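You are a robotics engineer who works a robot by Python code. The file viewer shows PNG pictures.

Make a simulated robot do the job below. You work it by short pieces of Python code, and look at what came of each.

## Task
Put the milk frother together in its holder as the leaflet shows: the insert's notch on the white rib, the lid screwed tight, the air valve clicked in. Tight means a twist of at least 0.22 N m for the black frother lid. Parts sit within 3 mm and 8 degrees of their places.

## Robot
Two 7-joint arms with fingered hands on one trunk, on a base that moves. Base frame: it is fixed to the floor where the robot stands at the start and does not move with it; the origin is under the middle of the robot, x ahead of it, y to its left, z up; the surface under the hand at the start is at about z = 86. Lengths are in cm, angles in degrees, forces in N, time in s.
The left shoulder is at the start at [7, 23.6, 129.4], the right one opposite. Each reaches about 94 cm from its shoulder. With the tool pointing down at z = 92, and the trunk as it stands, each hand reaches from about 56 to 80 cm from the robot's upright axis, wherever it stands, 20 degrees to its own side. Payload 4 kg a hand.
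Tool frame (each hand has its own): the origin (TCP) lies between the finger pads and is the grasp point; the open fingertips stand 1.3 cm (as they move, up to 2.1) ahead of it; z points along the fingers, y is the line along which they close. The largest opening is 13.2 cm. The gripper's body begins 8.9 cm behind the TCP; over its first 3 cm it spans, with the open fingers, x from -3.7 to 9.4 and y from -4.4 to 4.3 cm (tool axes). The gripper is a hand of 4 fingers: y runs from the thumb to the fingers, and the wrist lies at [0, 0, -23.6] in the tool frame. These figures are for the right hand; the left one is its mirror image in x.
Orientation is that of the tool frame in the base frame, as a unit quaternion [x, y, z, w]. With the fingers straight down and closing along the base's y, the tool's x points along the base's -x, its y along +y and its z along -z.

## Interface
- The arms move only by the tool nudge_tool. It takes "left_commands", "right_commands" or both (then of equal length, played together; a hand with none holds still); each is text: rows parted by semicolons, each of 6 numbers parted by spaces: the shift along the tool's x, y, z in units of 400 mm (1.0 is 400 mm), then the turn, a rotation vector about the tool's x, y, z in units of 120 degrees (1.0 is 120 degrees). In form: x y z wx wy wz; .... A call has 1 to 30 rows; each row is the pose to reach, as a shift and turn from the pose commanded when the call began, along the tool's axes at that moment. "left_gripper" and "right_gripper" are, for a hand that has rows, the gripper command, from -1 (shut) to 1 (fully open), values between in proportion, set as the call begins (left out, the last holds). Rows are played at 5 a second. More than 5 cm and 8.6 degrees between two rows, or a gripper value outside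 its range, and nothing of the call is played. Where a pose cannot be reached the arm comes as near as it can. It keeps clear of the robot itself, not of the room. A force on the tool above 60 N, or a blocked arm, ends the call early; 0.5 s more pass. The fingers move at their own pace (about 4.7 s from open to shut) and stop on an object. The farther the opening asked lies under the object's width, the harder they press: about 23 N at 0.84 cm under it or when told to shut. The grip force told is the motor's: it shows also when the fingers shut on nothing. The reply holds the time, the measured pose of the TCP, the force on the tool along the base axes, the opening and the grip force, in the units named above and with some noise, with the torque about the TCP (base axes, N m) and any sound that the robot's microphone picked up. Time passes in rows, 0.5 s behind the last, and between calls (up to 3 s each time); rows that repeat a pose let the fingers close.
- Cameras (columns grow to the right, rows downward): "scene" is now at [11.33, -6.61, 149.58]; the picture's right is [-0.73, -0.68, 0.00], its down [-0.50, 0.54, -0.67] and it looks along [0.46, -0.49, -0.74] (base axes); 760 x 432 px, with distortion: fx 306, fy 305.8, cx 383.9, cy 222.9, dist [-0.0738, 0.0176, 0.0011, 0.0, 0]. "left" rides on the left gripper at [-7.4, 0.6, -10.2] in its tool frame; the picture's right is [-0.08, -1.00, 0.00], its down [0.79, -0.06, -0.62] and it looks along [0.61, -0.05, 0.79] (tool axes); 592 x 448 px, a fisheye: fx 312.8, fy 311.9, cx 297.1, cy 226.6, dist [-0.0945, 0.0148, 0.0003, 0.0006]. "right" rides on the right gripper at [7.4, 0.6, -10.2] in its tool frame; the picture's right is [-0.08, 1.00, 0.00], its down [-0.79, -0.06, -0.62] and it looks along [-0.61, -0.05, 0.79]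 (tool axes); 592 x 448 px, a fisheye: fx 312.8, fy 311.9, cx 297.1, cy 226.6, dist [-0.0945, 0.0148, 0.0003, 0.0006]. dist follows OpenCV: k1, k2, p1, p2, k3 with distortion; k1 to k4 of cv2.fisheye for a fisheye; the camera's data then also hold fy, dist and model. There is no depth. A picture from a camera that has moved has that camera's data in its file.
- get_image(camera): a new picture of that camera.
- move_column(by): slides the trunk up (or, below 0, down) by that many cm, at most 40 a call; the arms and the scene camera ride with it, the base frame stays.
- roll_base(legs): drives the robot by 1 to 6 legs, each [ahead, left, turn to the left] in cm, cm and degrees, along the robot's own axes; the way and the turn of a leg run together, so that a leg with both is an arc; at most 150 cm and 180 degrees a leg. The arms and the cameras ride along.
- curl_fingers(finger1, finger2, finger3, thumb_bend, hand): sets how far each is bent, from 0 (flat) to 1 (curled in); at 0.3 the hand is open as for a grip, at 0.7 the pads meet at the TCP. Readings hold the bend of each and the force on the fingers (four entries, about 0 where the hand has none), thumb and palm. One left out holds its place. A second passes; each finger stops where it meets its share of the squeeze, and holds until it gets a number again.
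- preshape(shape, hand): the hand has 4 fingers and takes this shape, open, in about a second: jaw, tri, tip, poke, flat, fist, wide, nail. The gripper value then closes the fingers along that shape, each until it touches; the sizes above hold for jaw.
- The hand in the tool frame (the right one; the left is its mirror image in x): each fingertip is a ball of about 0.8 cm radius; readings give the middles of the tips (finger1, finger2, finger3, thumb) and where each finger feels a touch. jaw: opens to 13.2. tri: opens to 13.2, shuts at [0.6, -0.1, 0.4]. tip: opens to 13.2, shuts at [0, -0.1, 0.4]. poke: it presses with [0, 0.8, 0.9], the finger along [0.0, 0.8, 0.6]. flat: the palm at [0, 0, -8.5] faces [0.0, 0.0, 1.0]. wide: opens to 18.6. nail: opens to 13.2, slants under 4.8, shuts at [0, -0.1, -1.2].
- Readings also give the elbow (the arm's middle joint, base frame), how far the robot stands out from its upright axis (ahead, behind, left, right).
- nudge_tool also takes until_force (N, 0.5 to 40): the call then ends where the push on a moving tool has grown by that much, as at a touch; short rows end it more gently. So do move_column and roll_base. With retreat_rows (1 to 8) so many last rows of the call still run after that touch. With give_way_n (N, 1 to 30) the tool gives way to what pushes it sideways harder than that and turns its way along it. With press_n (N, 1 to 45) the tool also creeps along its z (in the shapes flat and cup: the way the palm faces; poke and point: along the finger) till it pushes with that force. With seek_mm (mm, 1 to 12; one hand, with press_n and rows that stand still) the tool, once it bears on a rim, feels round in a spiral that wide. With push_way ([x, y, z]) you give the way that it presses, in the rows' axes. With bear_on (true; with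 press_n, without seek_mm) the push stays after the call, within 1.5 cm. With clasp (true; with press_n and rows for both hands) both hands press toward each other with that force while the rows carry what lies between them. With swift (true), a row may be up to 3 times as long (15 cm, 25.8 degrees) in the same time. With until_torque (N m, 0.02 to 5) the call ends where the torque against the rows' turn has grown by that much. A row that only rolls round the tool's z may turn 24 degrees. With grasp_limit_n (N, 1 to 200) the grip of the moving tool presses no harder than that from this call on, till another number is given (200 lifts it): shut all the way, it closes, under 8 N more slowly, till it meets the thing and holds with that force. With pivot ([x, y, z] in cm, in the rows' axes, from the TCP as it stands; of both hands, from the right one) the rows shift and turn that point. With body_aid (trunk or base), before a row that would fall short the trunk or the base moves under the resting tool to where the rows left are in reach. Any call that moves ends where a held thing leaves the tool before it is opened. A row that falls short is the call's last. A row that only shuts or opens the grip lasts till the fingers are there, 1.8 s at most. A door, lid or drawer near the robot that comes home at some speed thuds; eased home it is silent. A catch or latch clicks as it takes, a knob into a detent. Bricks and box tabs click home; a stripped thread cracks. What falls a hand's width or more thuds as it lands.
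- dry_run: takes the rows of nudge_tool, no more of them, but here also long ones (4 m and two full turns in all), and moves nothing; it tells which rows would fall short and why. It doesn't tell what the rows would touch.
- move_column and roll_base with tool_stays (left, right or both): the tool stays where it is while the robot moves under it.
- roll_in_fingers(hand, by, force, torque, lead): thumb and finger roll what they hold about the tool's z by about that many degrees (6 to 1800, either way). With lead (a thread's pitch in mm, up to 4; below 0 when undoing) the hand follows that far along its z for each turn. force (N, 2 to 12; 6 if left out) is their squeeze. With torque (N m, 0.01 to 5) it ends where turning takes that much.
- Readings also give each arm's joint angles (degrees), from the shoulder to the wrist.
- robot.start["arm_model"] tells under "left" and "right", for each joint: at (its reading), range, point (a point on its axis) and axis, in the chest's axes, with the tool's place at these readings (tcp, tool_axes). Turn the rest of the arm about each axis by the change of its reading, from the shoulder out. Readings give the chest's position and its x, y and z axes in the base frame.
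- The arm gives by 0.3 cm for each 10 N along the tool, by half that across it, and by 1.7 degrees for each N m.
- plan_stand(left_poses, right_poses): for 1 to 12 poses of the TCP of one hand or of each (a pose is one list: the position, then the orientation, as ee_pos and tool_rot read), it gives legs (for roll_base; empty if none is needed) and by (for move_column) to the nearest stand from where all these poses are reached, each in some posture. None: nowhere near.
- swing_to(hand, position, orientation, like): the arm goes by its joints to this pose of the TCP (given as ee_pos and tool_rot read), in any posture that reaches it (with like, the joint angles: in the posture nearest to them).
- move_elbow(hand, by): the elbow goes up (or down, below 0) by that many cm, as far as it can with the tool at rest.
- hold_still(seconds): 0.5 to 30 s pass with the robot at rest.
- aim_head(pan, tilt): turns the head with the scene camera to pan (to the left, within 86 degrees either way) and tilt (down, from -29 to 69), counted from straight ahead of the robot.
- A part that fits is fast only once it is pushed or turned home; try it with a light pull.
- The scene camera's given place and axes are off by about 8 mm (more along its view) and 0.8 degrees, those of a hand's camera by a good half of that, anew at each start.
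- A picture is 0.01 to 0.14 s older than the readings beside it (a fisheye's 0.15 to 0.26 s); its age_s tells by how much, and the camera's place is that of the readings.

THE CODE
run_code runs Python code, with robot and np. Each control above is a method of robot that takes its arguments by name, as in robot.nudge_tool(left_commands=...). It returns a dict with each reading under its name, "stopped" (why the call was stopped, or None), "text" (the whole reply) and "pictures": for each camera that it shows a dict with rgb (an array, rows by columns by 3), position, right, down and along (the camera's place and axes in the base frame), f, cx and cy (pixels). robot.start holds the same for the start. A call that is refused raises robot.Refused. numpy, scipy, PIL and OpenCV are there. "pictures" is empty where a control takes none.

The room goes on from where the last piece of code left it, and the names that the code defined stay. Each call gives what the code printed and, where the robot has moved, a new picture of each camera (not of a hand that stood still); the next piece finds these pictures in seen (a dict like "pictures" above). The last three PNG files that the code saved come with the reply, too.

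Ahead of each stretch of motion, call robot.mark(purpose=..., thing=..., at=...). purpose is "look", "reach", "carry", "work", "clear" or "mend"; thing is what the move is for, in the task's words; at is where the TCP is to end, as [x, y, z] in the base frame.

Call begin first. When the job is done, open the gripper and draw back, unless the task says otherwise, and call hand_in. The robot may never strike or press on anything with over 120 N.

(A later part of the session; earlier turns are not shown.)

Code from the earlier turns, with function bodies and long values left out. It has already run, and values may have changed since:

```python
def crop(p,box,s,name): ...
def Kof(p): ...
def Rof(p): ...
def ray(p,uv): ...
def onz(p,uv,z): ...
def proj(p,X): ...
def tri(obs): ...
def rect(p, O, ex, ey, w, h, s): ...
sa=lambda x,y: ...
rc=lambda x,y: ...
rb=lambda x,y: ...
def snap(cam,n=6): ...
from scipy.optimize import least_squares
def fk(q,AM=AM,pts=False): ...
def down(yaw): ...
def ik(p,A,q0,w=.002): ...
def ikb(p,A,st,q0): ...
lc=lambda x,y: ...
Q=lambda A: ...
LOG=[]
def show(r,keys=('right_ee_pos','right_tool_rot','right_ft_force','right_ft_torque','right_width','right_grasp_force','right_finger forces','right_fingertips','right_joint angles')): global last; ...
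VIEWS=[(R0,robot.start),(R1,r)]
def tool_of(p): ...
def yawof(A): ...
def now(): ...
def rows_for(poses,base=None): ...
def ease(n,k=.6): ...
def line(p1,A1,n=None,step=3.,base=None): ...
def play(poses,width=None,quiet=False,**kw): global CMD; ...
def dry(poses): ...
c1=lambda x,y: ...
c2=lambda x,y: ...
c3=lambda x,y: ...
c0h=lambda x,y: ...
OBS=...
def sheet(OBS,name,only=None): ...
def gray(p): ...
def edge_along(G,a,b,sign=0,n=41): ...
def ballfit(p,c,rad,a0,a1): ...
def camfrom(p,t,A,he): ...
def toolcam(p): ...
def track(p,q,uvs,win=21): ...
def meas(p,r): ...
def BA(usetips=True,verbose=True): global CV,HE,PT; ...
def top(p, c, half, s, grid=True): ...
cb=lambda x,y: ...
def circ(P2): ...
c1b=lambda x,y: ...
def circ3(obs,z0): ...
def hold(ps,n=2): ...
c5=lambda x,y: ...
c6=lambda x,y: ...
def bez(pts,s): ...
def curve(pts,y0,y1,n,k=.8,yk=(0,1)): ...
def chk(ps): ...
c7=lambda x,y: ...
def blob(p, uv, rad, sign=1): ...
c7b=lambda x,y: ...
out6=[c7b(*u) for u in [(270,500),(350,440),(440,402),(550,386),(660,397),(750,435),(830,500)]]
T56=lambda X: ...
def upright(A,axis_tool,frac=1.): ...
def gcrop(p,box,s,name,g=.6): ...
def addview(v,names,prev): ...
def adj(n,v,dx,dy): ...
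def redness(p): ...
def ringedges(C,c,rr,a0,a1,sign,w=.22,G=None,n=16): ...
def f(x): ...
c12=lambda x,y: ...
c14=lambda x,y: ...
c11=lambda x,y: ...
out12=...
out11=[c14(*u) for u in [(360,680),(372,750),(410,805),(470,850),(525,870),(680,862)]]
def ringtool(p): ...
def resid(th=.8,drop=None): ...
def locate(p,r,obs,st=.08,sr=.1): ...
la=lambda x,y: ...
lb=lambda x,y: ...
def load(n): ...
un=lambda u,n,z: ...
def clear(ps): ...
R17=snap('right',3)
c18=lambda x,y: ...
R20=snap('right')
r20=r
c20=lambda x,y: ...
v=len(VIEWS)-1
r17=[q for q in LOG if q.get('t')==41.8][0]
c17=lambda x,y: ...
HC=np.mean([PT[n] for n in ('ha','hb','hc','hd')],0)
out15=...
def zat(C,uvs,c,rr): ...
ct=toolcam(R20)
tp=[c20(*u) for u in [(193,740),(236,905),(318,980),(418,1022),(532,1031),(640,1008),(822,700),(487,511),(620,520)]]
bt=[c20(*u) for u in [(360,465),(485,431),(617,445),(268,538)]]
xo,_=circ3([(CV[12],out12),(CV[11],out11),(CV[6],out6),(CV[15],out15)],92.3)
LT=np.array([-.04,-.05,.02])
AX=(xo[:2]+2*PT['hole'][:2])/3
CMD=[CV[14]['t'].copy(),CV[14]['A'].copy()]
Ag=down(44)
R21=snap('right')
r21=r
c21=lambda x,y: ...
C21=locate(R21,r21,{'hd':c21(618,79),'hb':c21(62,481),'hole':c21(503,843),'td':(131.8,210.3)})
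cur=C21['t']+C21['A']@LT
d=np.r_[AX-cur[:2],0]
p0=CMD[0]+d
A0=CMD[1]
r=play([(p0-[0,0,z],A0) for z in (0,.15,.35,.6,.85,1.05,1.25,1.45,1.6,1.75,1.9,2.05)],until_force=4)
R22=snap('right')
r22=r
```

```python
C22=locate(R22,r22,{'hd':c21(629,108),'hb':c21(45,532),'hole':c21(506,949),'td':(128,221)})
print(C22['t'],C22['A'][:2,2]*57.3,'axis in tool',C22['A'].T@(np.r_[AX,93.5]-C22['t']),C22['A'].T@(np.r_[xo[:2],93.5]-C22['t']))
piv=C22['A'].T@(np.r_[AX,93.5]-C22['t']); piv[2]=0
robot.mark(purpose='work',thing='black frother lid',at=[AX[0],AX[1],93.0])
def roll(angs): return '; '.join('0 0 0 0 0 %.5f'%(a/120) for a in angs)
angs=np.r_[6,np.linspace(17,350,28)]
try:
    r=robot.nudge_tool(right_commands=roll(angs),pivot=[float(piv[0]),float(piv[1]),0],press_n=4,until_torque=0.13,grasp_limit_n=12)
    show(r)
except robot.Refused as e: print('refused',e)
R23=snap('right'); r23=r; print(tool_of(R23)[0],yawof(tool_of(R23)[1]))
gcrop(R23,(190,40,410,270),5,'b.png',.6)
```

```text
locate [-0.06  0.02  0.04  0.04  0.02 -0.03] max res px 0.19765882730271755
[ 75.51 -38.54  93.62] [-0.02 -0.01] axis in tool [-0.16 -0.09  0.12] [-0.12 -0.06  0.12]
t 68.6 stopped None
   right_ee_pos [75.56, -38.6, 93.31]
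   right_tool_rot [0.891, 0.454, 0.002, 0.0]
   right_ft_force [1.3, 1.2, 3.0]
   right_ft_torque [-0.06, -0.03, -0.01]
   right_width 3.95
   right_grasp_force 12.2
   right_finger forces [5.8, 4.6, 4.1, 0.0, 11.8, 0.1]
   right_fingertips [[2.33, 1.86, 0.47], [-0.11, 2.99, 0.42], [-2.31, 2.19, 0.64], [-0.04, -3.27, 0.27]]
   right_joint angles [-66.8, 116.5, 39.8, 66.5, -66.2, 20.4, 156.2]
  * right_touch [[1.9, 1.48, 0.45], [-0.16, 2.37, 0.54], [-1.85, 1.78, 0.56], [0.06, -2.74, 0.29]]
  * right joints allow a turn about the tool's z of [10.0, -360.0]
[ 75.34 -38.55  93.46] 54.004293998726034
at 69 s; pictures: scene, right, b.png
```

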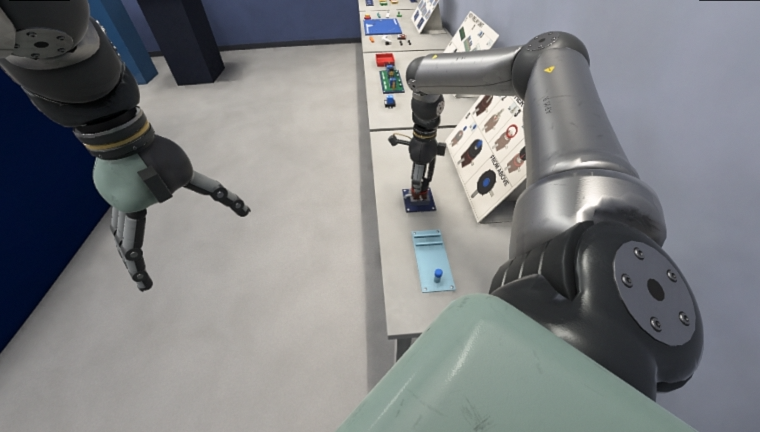

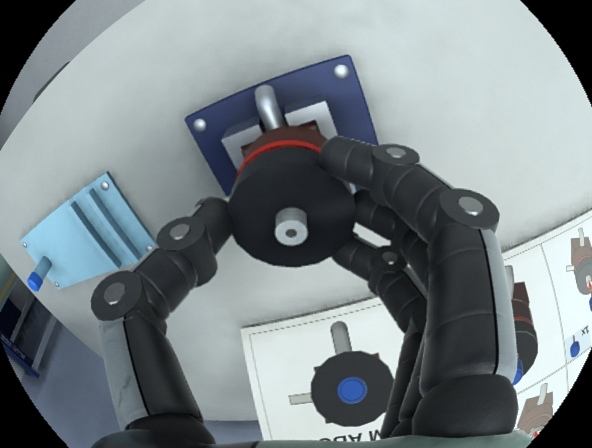

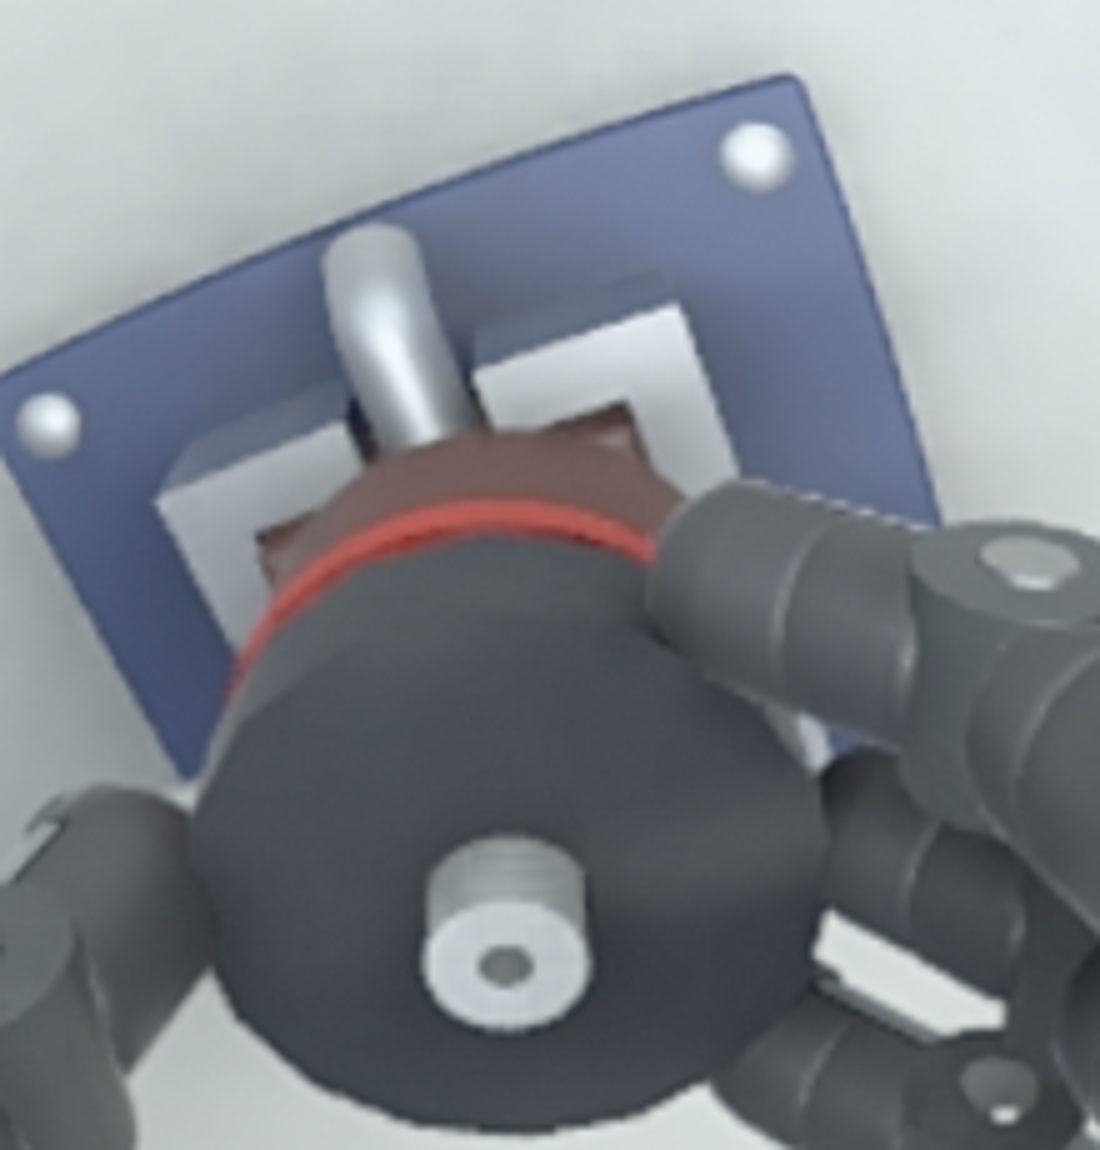

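```python
C23=locate(R23,r23,{'hd':c21(758,157),'hb':c21(49,426),'hole':c21(506,966),'td':(105,185.5)})
print(C23['t'],C23['A'][:2,2]*57.3,'axis in tool',C23['A'].T@(np.r_[AX,93.5]-C23['t']))
PV=[float(piv[0]),float(piv[1]),0]
def rewind(a):
    s=ease(19,.5); angs=np.r_[0,0,-a*s]; print(np.abs(np.diff(angs)).max())
    r=robot.nudge_tool(right_commands=roll(angs),right_gripper=6.4/6.6-1); show(r); return r
r=rewind(345)
R24=snap('right',3); r24=r; gcrop(R24,(190,40,410,270),4,'a.png',.6)
assert not r['stopped']
r=robot.nudge_tool(right_commands=roll([0]*3),right_gripper=-1,grasp_limit_n=12); show(r)
R25=snap('right',3); r25=r; gcrop(R25,(190,40,410,270),5,'b.png',.6)
```

```text
locate [ 0.    0.03 -0.05  0.02  0.13  4.41] max res px 0.48757823079503737
[ 75.45 -38.55  93.33] [0.1 0.1] axis in tool [-0.1  -0.08 -0.17]
22.68479370170573
t 75.2 stopped None
   right_ee_pos [75.52, -38.5, 93.17]
   right_tool_rot [0.942, 0.334, 0.001, 0.001]
   right_ft_force [-0.1, -1.1, -0.2]
   right_ft_torque [0.03, -0.03, 0.0]
   right_width 6.48
   right_grasp_force 0.1
   right_finger forces [0.1, 0.1, 0.1, 0.1, 0.0, 0.0]
   right_fingertips [[2.29, 3.99, 0.59], [0.02, 4.05, 0.49], [-2.27, 4.03, 0.47], [-0.05, -4.16, 0.39]]
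   right_joint angles [-53.8, 140.2, -16.6, 77.1, -9.9, 39.4, -150.1]
  * right joints allow a turn about the tool's z of [360.0, -30.0]
t 77.8 stopped None
   right_ee_pos [75.52, -38.52, 93.19]
   right_tool_rot [0.943, 0.334, 0.001, 0.002]
   right_ft_force [0.5, -1.0, -0.6]
   right_ft_torque [-0.02, 0.04, 0.0]
   right_width 3.9
   right_grasp_force 11.8
   right_finger forces [3.0, 3.2, 5.4, 0.0, 11.2, 0.0]
   right_fingertips [[2.28, 1.89, 0.54], [0.03, 3.13, 0.49], [-2.25, 2.13, 0.64], [-0.02, -3.27, 0.28]]
   right_joint angles [-53.7, 140.3, -16.6, 77.2, -10.0, 39.2, -150.0]
  * left_mean force [0.03, -0.02, 0.07]
  * right_mean force [0.07, -0.04, 0.06]
  * right_touch [[1.77, 1.53, 0.52], [0.05, 2.39, 0.47], [-1.93, 1.62, 0.6], [-0.06, -2.58, 0.32]]
  * right joints allow a turn about the tool's z of [360.0, -30.0]
at 78 s; pictures: scene, right, a.png, b.png
```

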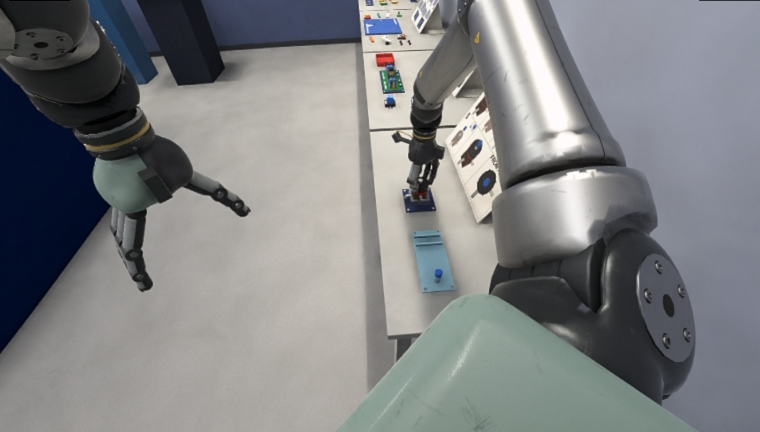

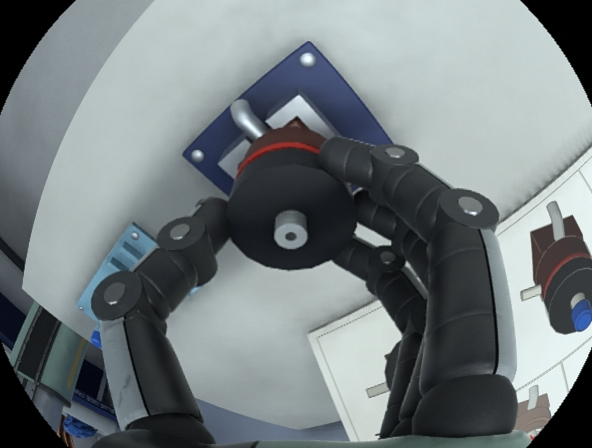

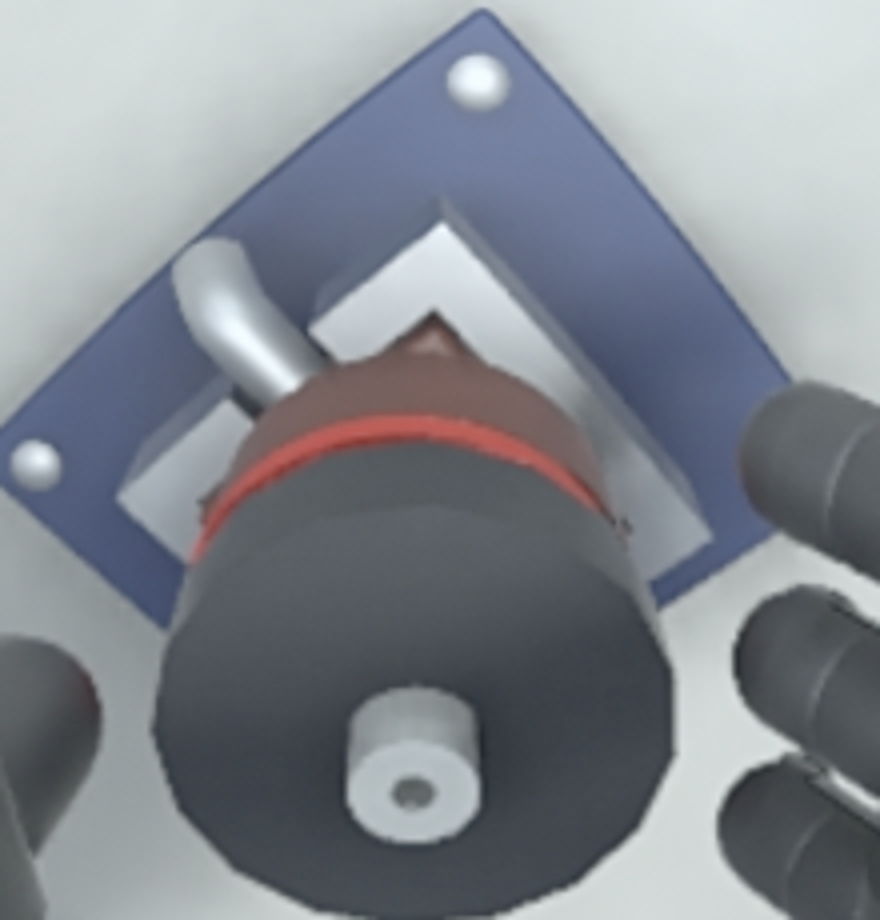

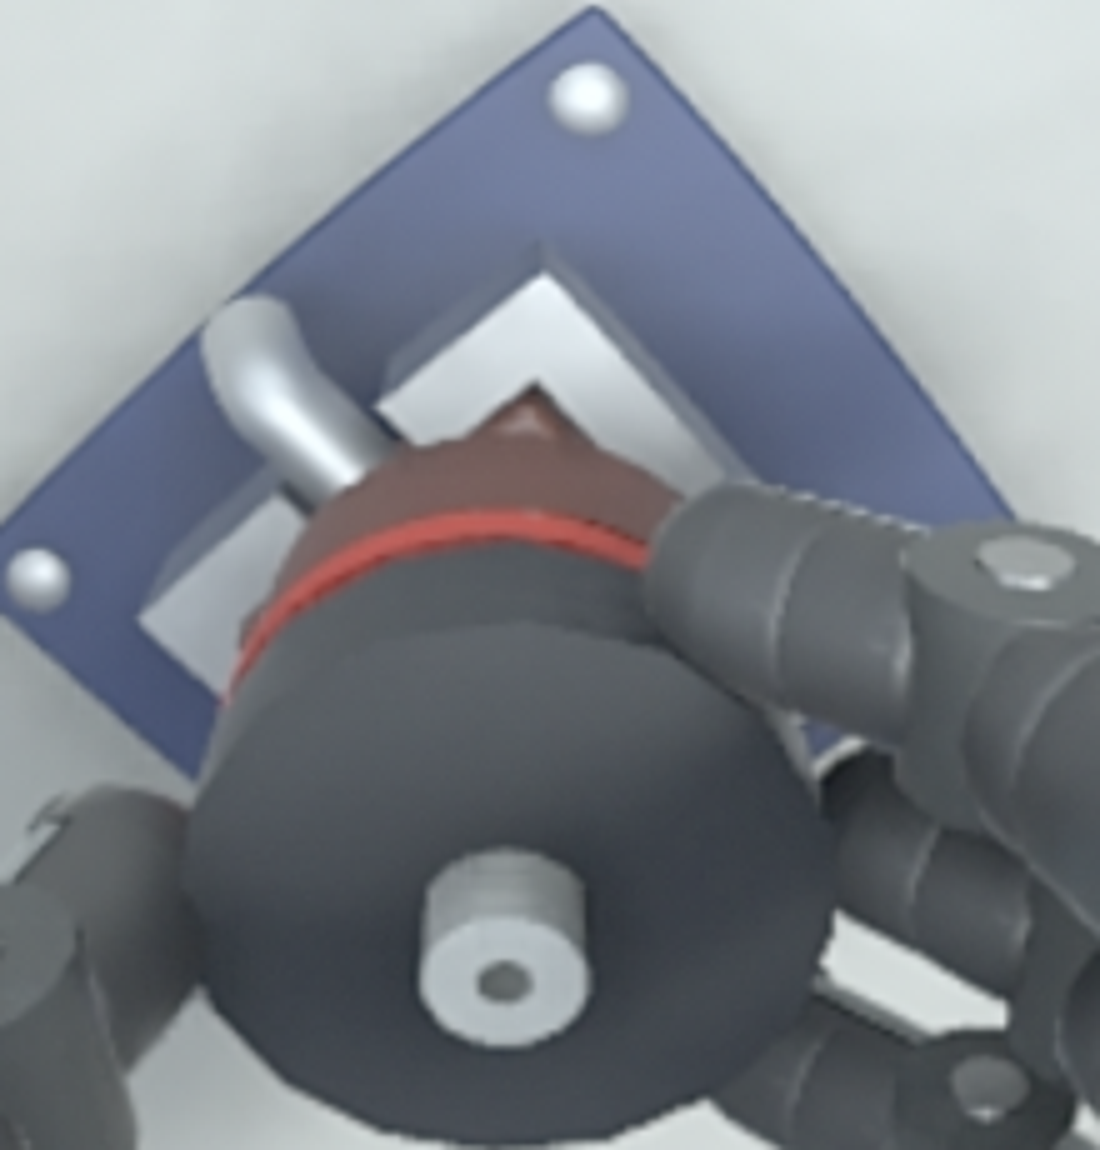

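```python
r=robot.nudge_tool(right_commands=roll(np.r_[6,np.linspace(17,345,28)]),pivot=[-.13,-.09,0],press_n=4,until_torque=0.13)
show(r)
R26=snap('right'); r26=r; print(tool_of(R26)[0],yawof(tool_of(R26)[1]))
gcrop(R26,(190,50,410,280),5,'b.png',.6)
```

```text
t 84.1 stopped None
   right_ee_pos [75.56, -38.52, 92.88]
   right_tool_rot [0.892, 0.451, 0.001, 0.003]
   right_ft_force [1.1, -0.6, 3.7]
   right_ft_torque [-0.02, -0.01, 0.04]
   right_width 3.9
   right_grasp_force 11.9
   right_finger forces [3.8, 3.5, 5.8, 0.0, 11.5, 0.0]
   right_fingertips [[2.34, 1.84, 0.53], [-0.02, 3.02, 0.5], [-2.25, 2.13, 0.64], [-0.02, -3.27, 0.28]]
   right_joint angles [-66.7, 117.2, 37.9, 66.5, -64.6, 21.3, 157.6]
  * right_touch [[1.81, 1.53, 0.57], [0.16, 2.42, 0.46], [-2.0, 1.55, 0.6], [-0.15, -2.65, 0.28]]
  * right joints allow a turn about the tool's z of [10.0, -360.0]
[ 75.51 -38.55  93.05] 53.498530976113905
at 84 s; pictures: scene, right, b.png
```

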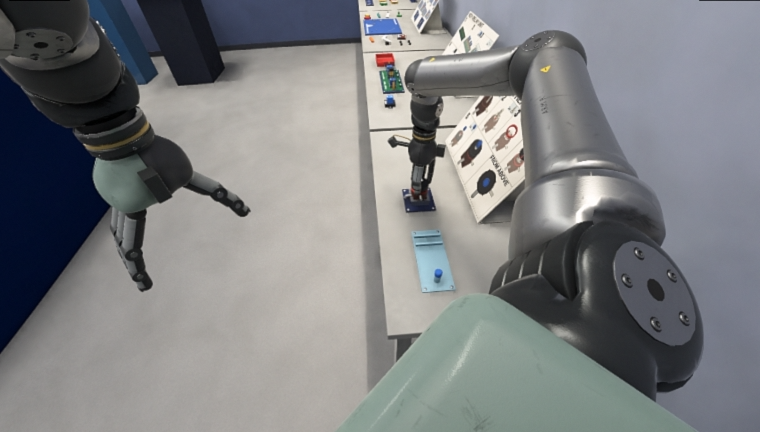

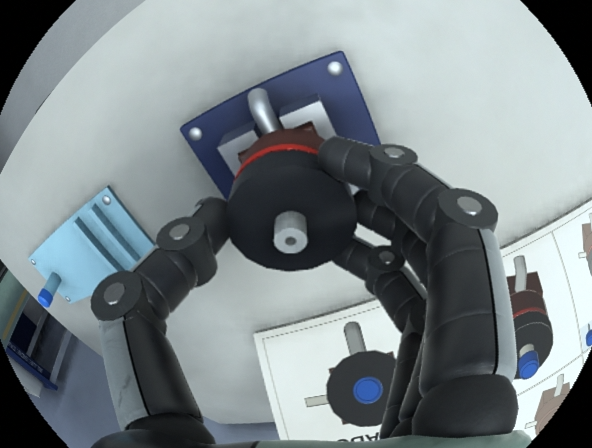

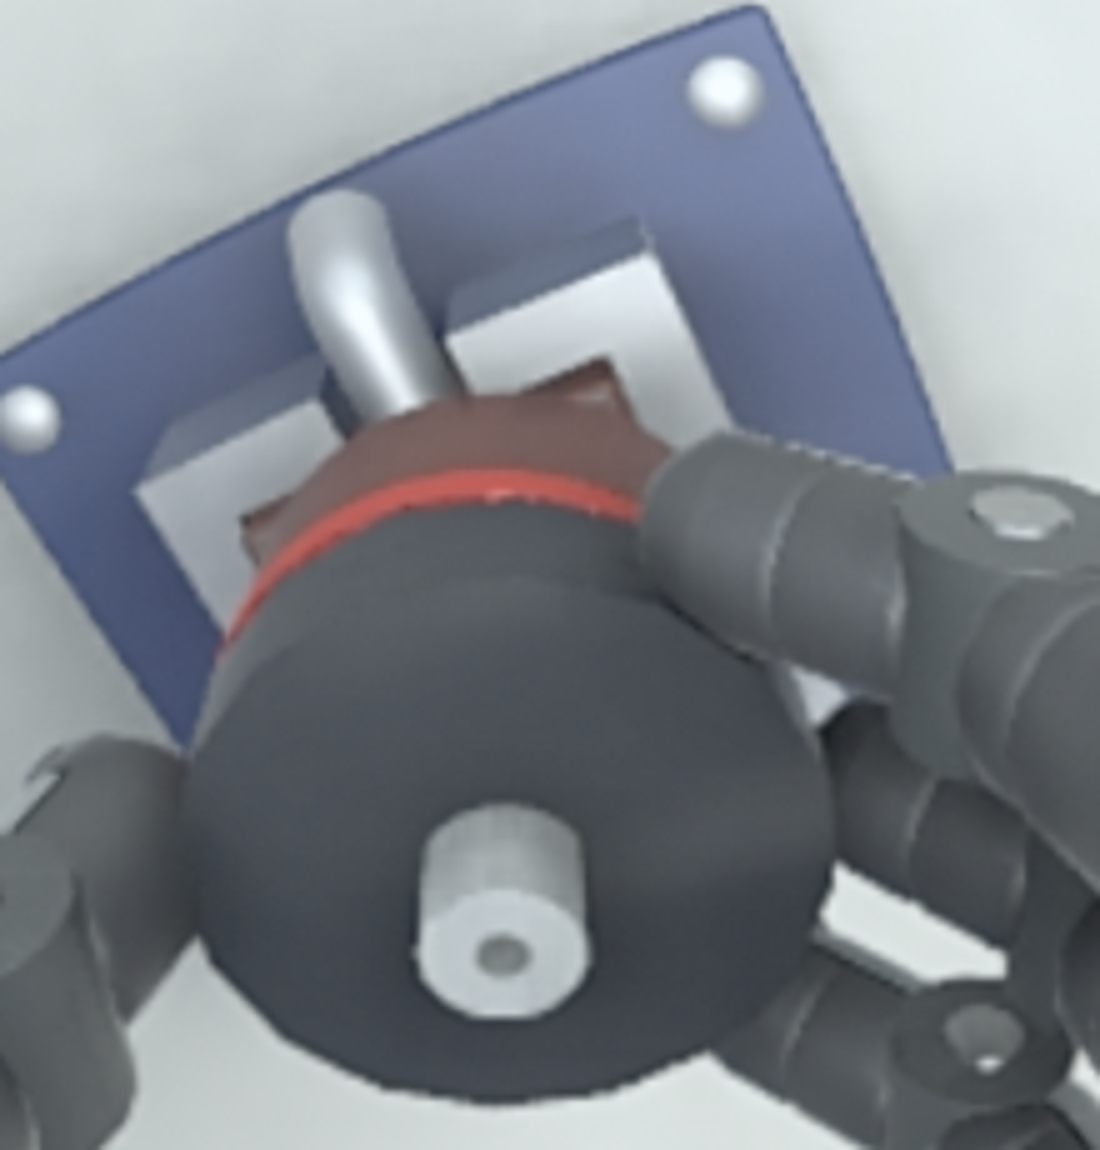

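```python
s=ease(19,.5)
rows='0 0 0 0 0 0; '+'; '.join('0 0 %.5f 0 0 %.5f'%(-.2/40,a/120) for a in np.r_[0,-340*s])
r=robot.nudge_tool(right_commands=rows,right_gripper=6.2/6.6-1); show(r)
R27=snap('right',3); r27=r; gcrop(R27,(190,50,410,280),4,'a.png',.6)
assert not r['stopped']
r=robot.nudge_tool(right_commands=roll([0]*2),right_gripper=-1,grasp_limit_n=12); show(r)
r=robot.nudge_tool(right_commands=roll(np.r_[5,np.linspace(15,330,29)]),pivot=[-.13,-.09,0],press_n=4,until_torque=0.13)
show(r)
R28=snap('right'); r28=r; print(tool_of(R28)[0],yawof(tool_of(R28)[1]))
gcrop(R28,(190,50,410,280),5,'b.png',.6)
```

```text
t 90.8 stopped None
   right_ee_pos [75.56, -38.6, 92.95]
   right_tool_rot [0.956, 0.292, 0.0, 0.001]
   right_ft_force [0.0, -0.6, 0.3]
   right_ft_torque [-0.01, 0.04, 0.03]
   right_width 6.23
   right_grasp_force 0.1
   right_finger forces [0.0, 0.0, 0.0, 0.0, 0.1, 0.0]
   right_fingertips [[2.34, 3.95, 0.52], [-0.01, 3.87, 0.52], [-2.34, 3.96, 0.51], [0.06, -4.11, 0.45]]
   right_joint angles [-54.0, 139.4, -15.2, 76.6, -11.7, 39.5, -146.3]
  * right joints allow a turn about the tool's z of [350.0, -40.0]
t 93.0 stopped None
   right_ee_pos [75.59, -38.58, 92.91]
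   right_tool_rot [0.957, 0.291, 0.0, 0.001]
   right_ft_force [1.3, 0.5, -0.2]
   right_ft_torque [0.01, -0.02, 0.0]
   right_width 4.0
   right_grasp_force 8.3
   right_finger forces [3.1, 3.1, 3.5, 0.0, 9.1, 0.0]
   right_fingertips [[2.27, 1.91, 0.47], [0.02, 3.13, 0.5], [-2.29, 2.18, 0.5], [0.02, -3.4, 0.31]]
   right_joint angles [-54.0, 139.4, -15.2, 76.6, -11.7, 39.5, -146.1]
  * left_mean force [0.0, -0.02, 0.14]
  * right_mean force [0.22, 0.01, 0.16]
  * right_touch [[1.87, 1.42, 0.57], [-0.2, 2.57, 0.47], [-1.89, 1.84, 0.45], [-0.2, -2.69, 0.19]]
  * right joints allow a turn about the tool's z of [350.0, -40.0]
t 99.4 stopped None
   right_ee_pos [75.56, -38.39, 92.6]
   right_tool_rot [0.85, 0.527, 0.001, 0.001]
   right_ft_force [1.1, 0.9, 3.0]
   right_ft_torque [0.0, 0.0, 0.03]
   right_width 3.97
   right_grasp_force 12.3
   right_finger forces [3.3, 4.9, 4.7, 0.1, 11.4, 0.0]
   right_fingertips [[2.28, 1.88, 0.5], [0.02, 3.13, 0.5], [-2.29, 2.18, 0.5], [-0.01, -3.28, 0.24]]
   right_joint angles [-66.8, 117.4, 37.5, 66.6, -64.1, 21.5, 147.9]
  * right_touch [[1.88, 1.38, 0.45], [-0.2, 2.46, 0.57], [-1.87, 1.89, 0.48], [-0.21, -2.71, 0.31]]
  * right joints allow a turn about the tool's z of [20.0, -360.0]
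[ 75.63 -38.39  92.78] 63.67739848355545
at 99 s; pictures: scene, right, a.png, b.png
```

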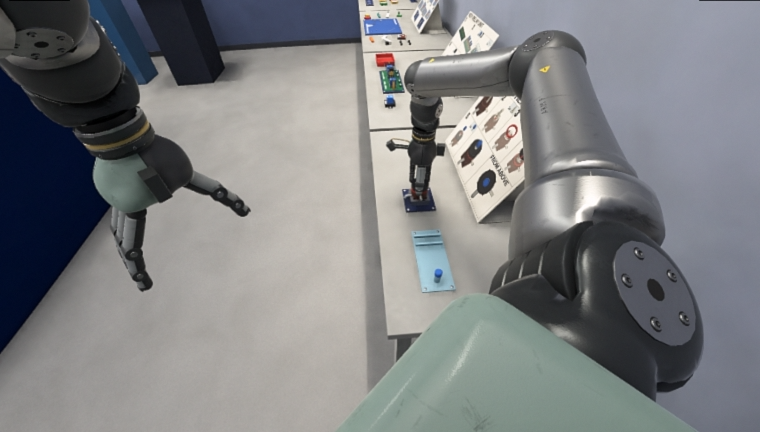

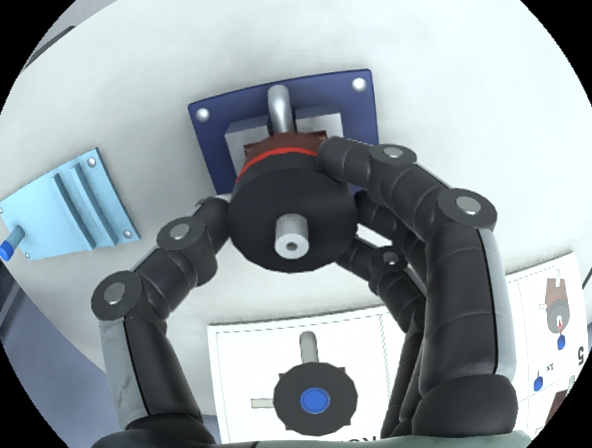

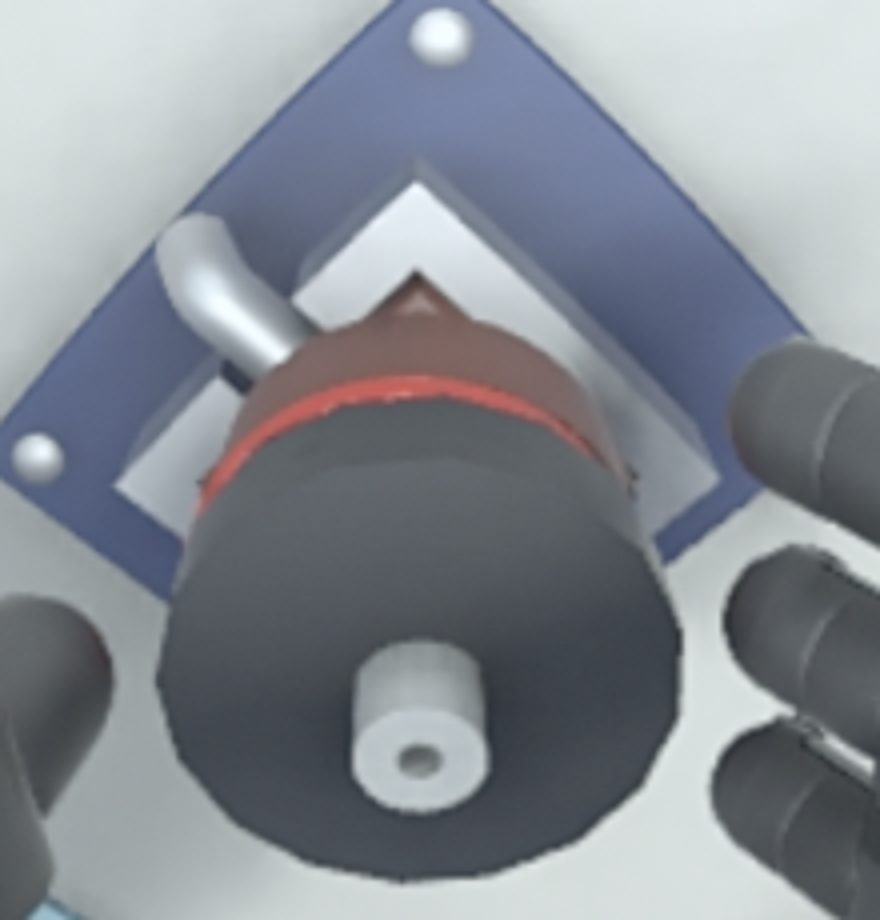

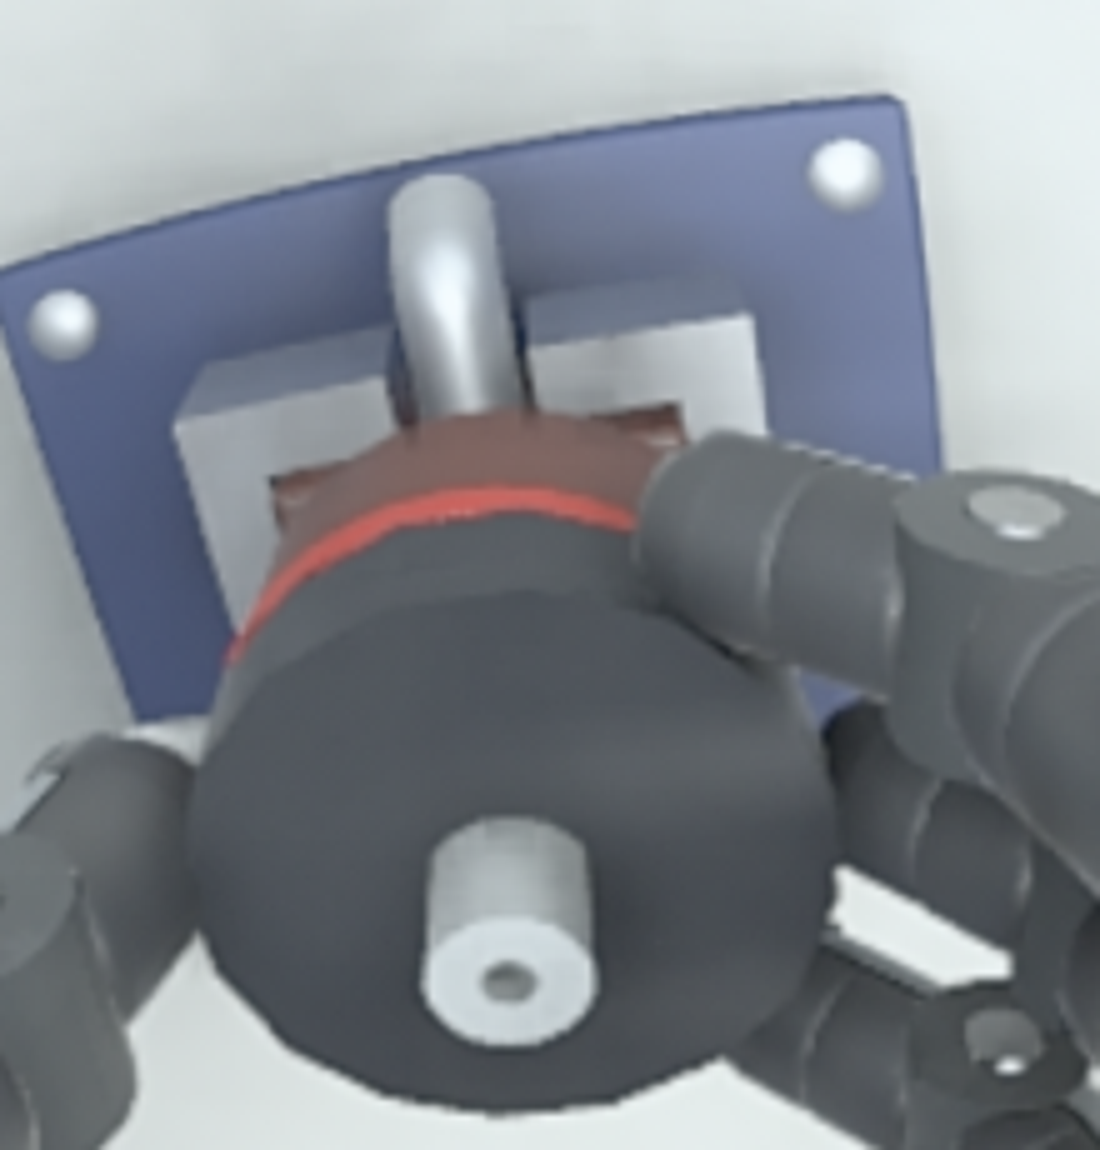

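```python
c28=lambda x,y:(190+x/5-.5,50+y/5-.5)
for nm,p,rr,cf,hd,hb,ho,far,nt,nb,rbm in [('22',R22,r22,c21,(629,108),(45,532),(506,949),(520,1133),(490,612),(490,533),(500,494)),
  ('23',R23,r23,c21,(758,157),(49,426),(506,966),(520,1135),(490,615),(490,534),(500,499)),
  ('26',R26,r26,c28,(726,92),(29,419),(503,955),(505,1105),(505,578),(505,497),(500,470)),
  ('28',R28,r28,c28,(847,175),(64,325),(511,981),(500,1114),(520,589),(510,510),(500,486))]:
    C=locate(p,rr,{'hd':cf(*hd),'hb':cf(*hb),'hole':cf(*ho)},sr=np.array([.1,.1,5]))
    print(nm,C['t'],'top z',zat(C,[cf(*far),cf(*nt)],AX,2.55),'bottom',zat(C,[cf(*nb)],AX,2.55),'ring bottom',zat(C,[cf(*rbm)],AX,2.5))
gcrop(R22,(505,205,592,355),7,'a.png',.7)
```

```text
locate [-0.07  0.02  0.04  0.05  0.02 -0.08] max res px 0.15428758595467684
22 [ 75.51 -38.54  93.61] top z [93.53 93.43] bottom [91.97] ring bottom [90.99]
locate [ 0.    0.03 -0.05  0.    0.01  4.71] max res px 0.07183610315973965
23 [ 75.46 -38.54  93.33] top z [93.32 93.33] bottom [91.85] ring bottom [90.97]
locate [-0.06 -0.04 -0.08 -0.01  0.06  0.93] max res px 0.18654509452829873
26 [ 75.47 -38.57  92.89] top z [93.14 93.1 ] bottom [91.69] ring bottom [91.02]
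locate [-0.14 -0.03 -0.    0.   -0.01  5.03] max res px 0.20692189083825951
28 [ 75.45 -38.42  92.69] top z [92.96 92.88] bottom [91.53] ring bottom [90.93]
at 99 s; pictures: a.png
```

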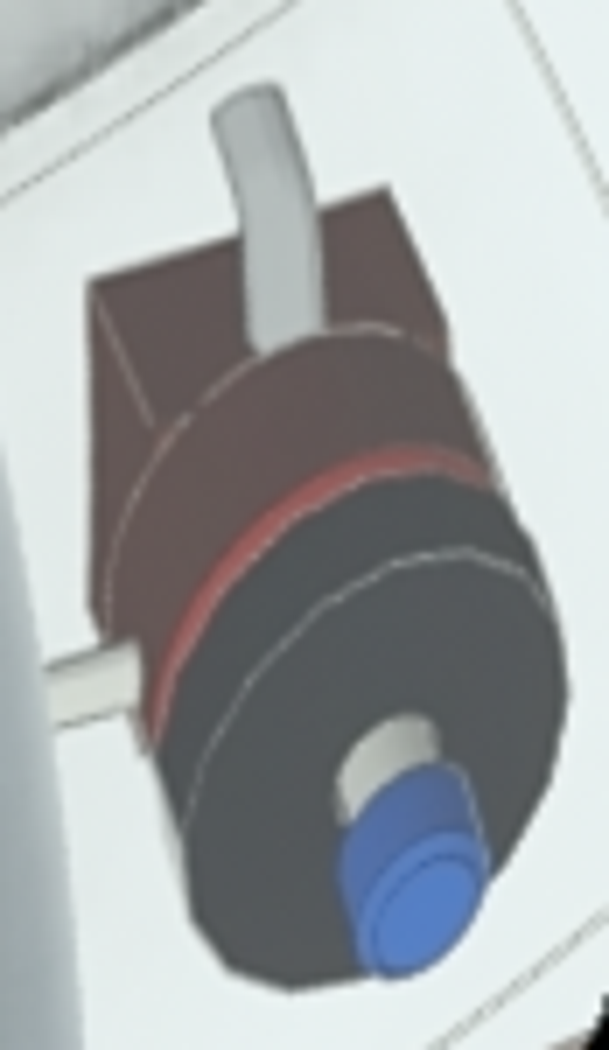

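```python
sh=down(63.7).T@np.array([-.03,-.1,.33])/40
rows='0 0 0 0 0 0; '+'; '.join('%.5f %.5f %.5f 0 0 %.5f'%(*sh,a/120) for a in np.r_[0,-338*s])
r=robot.nudge_tool(right_commands=rows,right_gripper=6.2/6.6-1); show(r)
assert not r['stopped']
r=robot.nudge_tool(right_commands=roll([0]*2),right_gripper=-1,grasp_limit_n=12); show(r)
r=robot.nudge_tool(right_commands=roll(np.r_[4,np.linspace(13,300,29)]),pivot=[-.13,-.09,0],press_n=3,until_torque=0.13)
show(r)
R29=snap('right'); r29=r; print(tool_of(R29)[0],yawof(tool_of(R29)[1]))
gcrop(R29,(190,50,410,280),5,'b.png',.6)
```

```text
t 105.3 stopped None
   right_ee_pos [75.47, -38.58, 92.83]
   right_tool_rot [0.933, 0.359, 0.001, 0.002]
   right_ft_force [0.0, 0.3, 0.1]
   right_ft_torque [0.01, -0.01, -0.01]
   right_width 6.26
   right_grasp_force 0.1
   right_finger forces [0.0, 0.0, 0.1, 0.0, 0.0, 0.0]
   right_fingertips [[2.33, 3.9, 0.46], [0.05, 4.0, 0.52], [-2.28, 3.89, 0.45], [0.02, -4.06, 0.45]]
   right_joint angles [-54.8, 141.8, -19.0, 77.1, -5.3, 39.3, -150.0]
  * right joints allow a turn about the tool's z of [360.0, -30.0]
t 107.4 stopped None
   right_ee_pos [75.48, -38.59, 92.68]
   right_tool_rot [0.933, 0.359, 0.001, 0.001]
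   right_ft_force [-1.6, -0.3, -0.4]
   right_ft_torque [0.02, -0.01, 0.01]
   right_width 4.04
   right_grasp_force 11.7
   right_finger forces [3.4, 3.9, 3.0, 0.0, 9.8, 0.0]
   right_fingertips [[2.31, 2.05, 0.5], [0.0, 3.09, 0.51], [-2.3, 2.11, 0.53], [0.0, -3.32, 0.31]]
   right_joint angles [-54.7, 141.8, -19.2, 77.3, -5.3, 39.2, -150.0]
  * left_mean force [0.03, -0.13, -0.15]
  * right_mean force [0.18, -0.04, 0.27]
  * right_touch [[1.91, 1.61, 0.46], [-0.06, 2.57, 0.46], [-1.86, 1.73, 0.49], [0.07, -2.58, 0.35]]
  * right joints allow a turn about the tool's z of [360.0, -30.0]
t 110.0 stopped stopped in row 11 (right hand): the torque grew by the amount asked; the commanded pose is now the measured one
   right_ee_pos [75.32, -38.6, 92.68]
   right_tool_rot [0.931, -0.364, 0.0, 0.001]
   right_ft_force [0.0, -0.1, 2.2]
   right_ft_torque [-0.03, 0.0, -0.05]
   right_width 3.99
   right_grasp_force 11.8
   right_finger forces [4.5, 4.5, 4.4, 0.0, 11.0, 0.1]
   right_fingertips [[2.31, 2.05, 0.5], [0.0, 3.09, 0.51], [-2.3, 2.01, 0.49], [0.0, -3.32, 0.31]]
   right_joint angles [-53.7, 131.5, -1.6, 74.7, -31.5, 36.3, -83.2]
  * right_touch [[1.9, 1.56, 0.46], [-0.13, 2.5, 0.55], [-1.8, 1.75, 0.56], [0.11, -2.68, 0.39]]
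  * right joints allow a turn about the tool's z of [270.0, -110.0]
  * stopped in row 11 (right hand) the torque grew by the amount asked; the commanded pose is now the measured one
[ 75.27 -38.47  92.82] -42.63121546136506
at 110 s; pictures: scene, right, b.png
```

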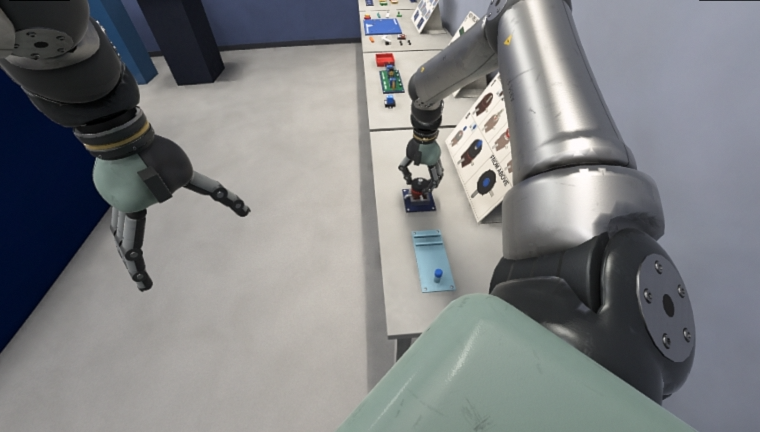

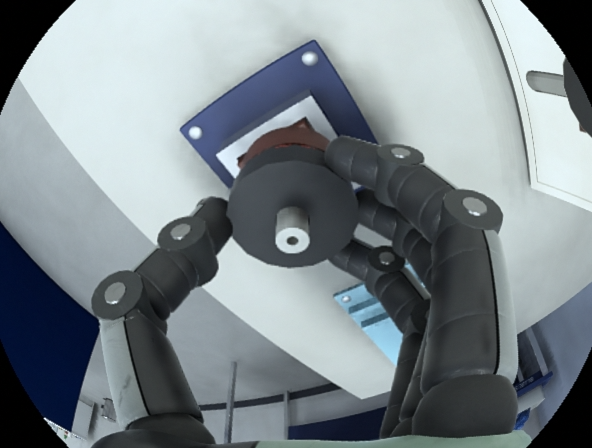

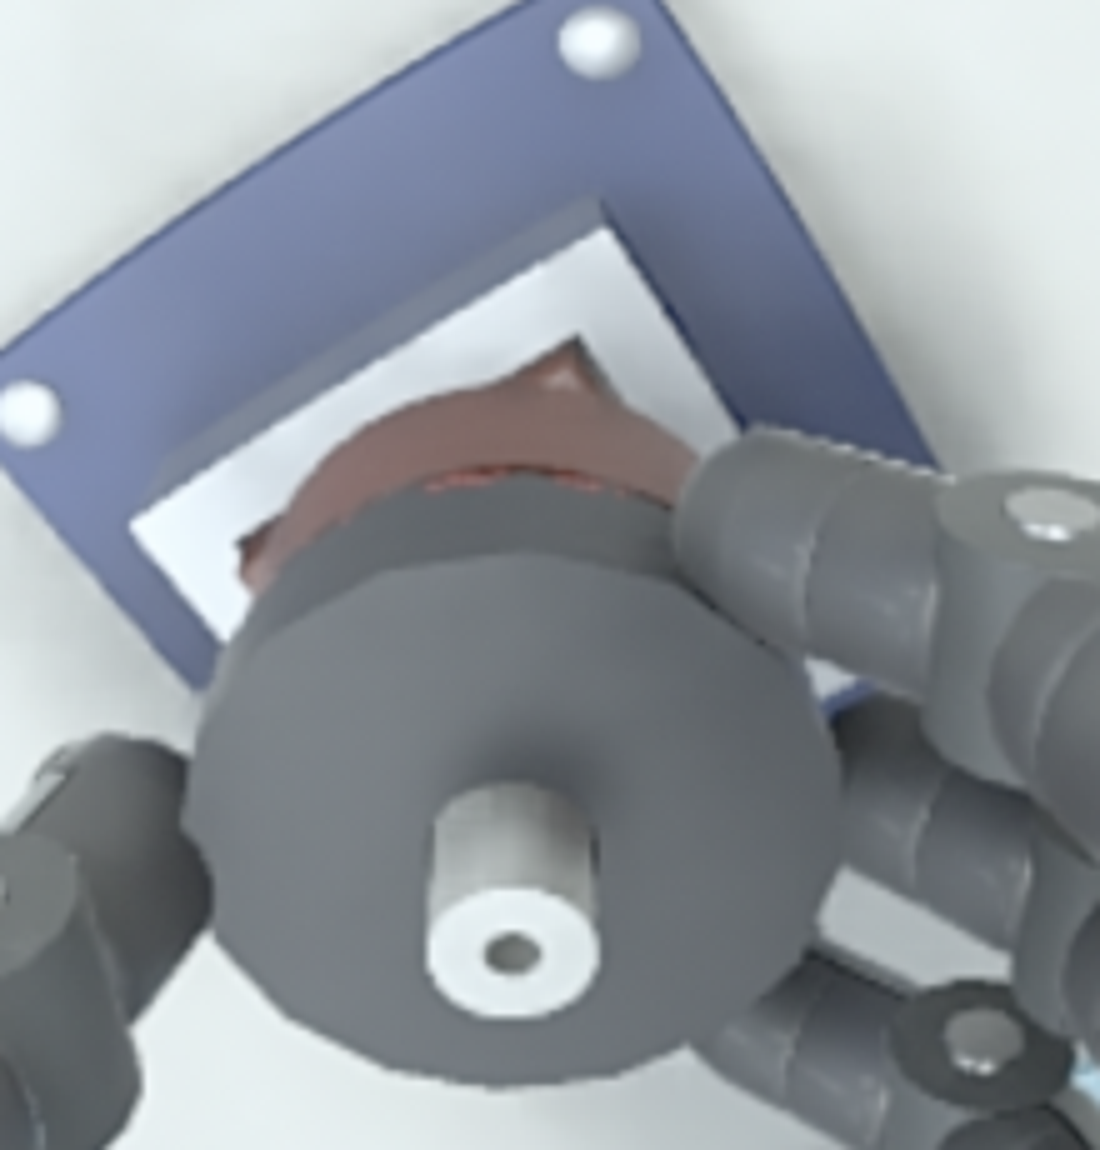

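```python
r=robot.nudge_tool(right_commands=roll([0,0,1,2,3,4,5,6]),right_gripper=-1,grasp_limit_n=22,until_torque=0.34)
show(r)
R30=snap('right'); r30=r; print(tool_of(R30)[0],yawof(tool_of(R30)[1]))
gcrop(R30,(190,50,410,280),5,'b.png',.6)
```

```text
t 111.8 stopped None
   right_ee_pos [75.33, -38.58, 92.67]
   right_tool_rot [0.913, -0.407, -0.001, -0.001]
   right_ft_force [3.0, -1.4, 0.8]
   right_ft_torque [-0.04, 0.01, 0.38]
   right_width 3.98
   right_grasp_force 21.7
   right_finger forces [9.0, 8.7, 5.8, 0.1, 21.0, 0.0]
   right_fingertips [[2.3, 2.01, 0.57], [0.0, 3.09, 0.51], [-2.3, 2.01, 0.49], [-0.03, -3.14, 0.24]]
   right_joint angles [-53.7, 130.8, -0.4, 74.6, -33.0, 35.9, -78.8]
  * right_touch [[2.0, 1.58, 0.52], [-0.09, 2.46, 0.54], [-1.89, 1.58, 0.46], [0.06, -2.66, 0.3]]
  * right joints allow a turn about the tool's z of [270.0, -120.0]
[ 75.34 -38.5   92.76] -48.18273037008446
at 112 s; pictures: scene, right, b.png
```

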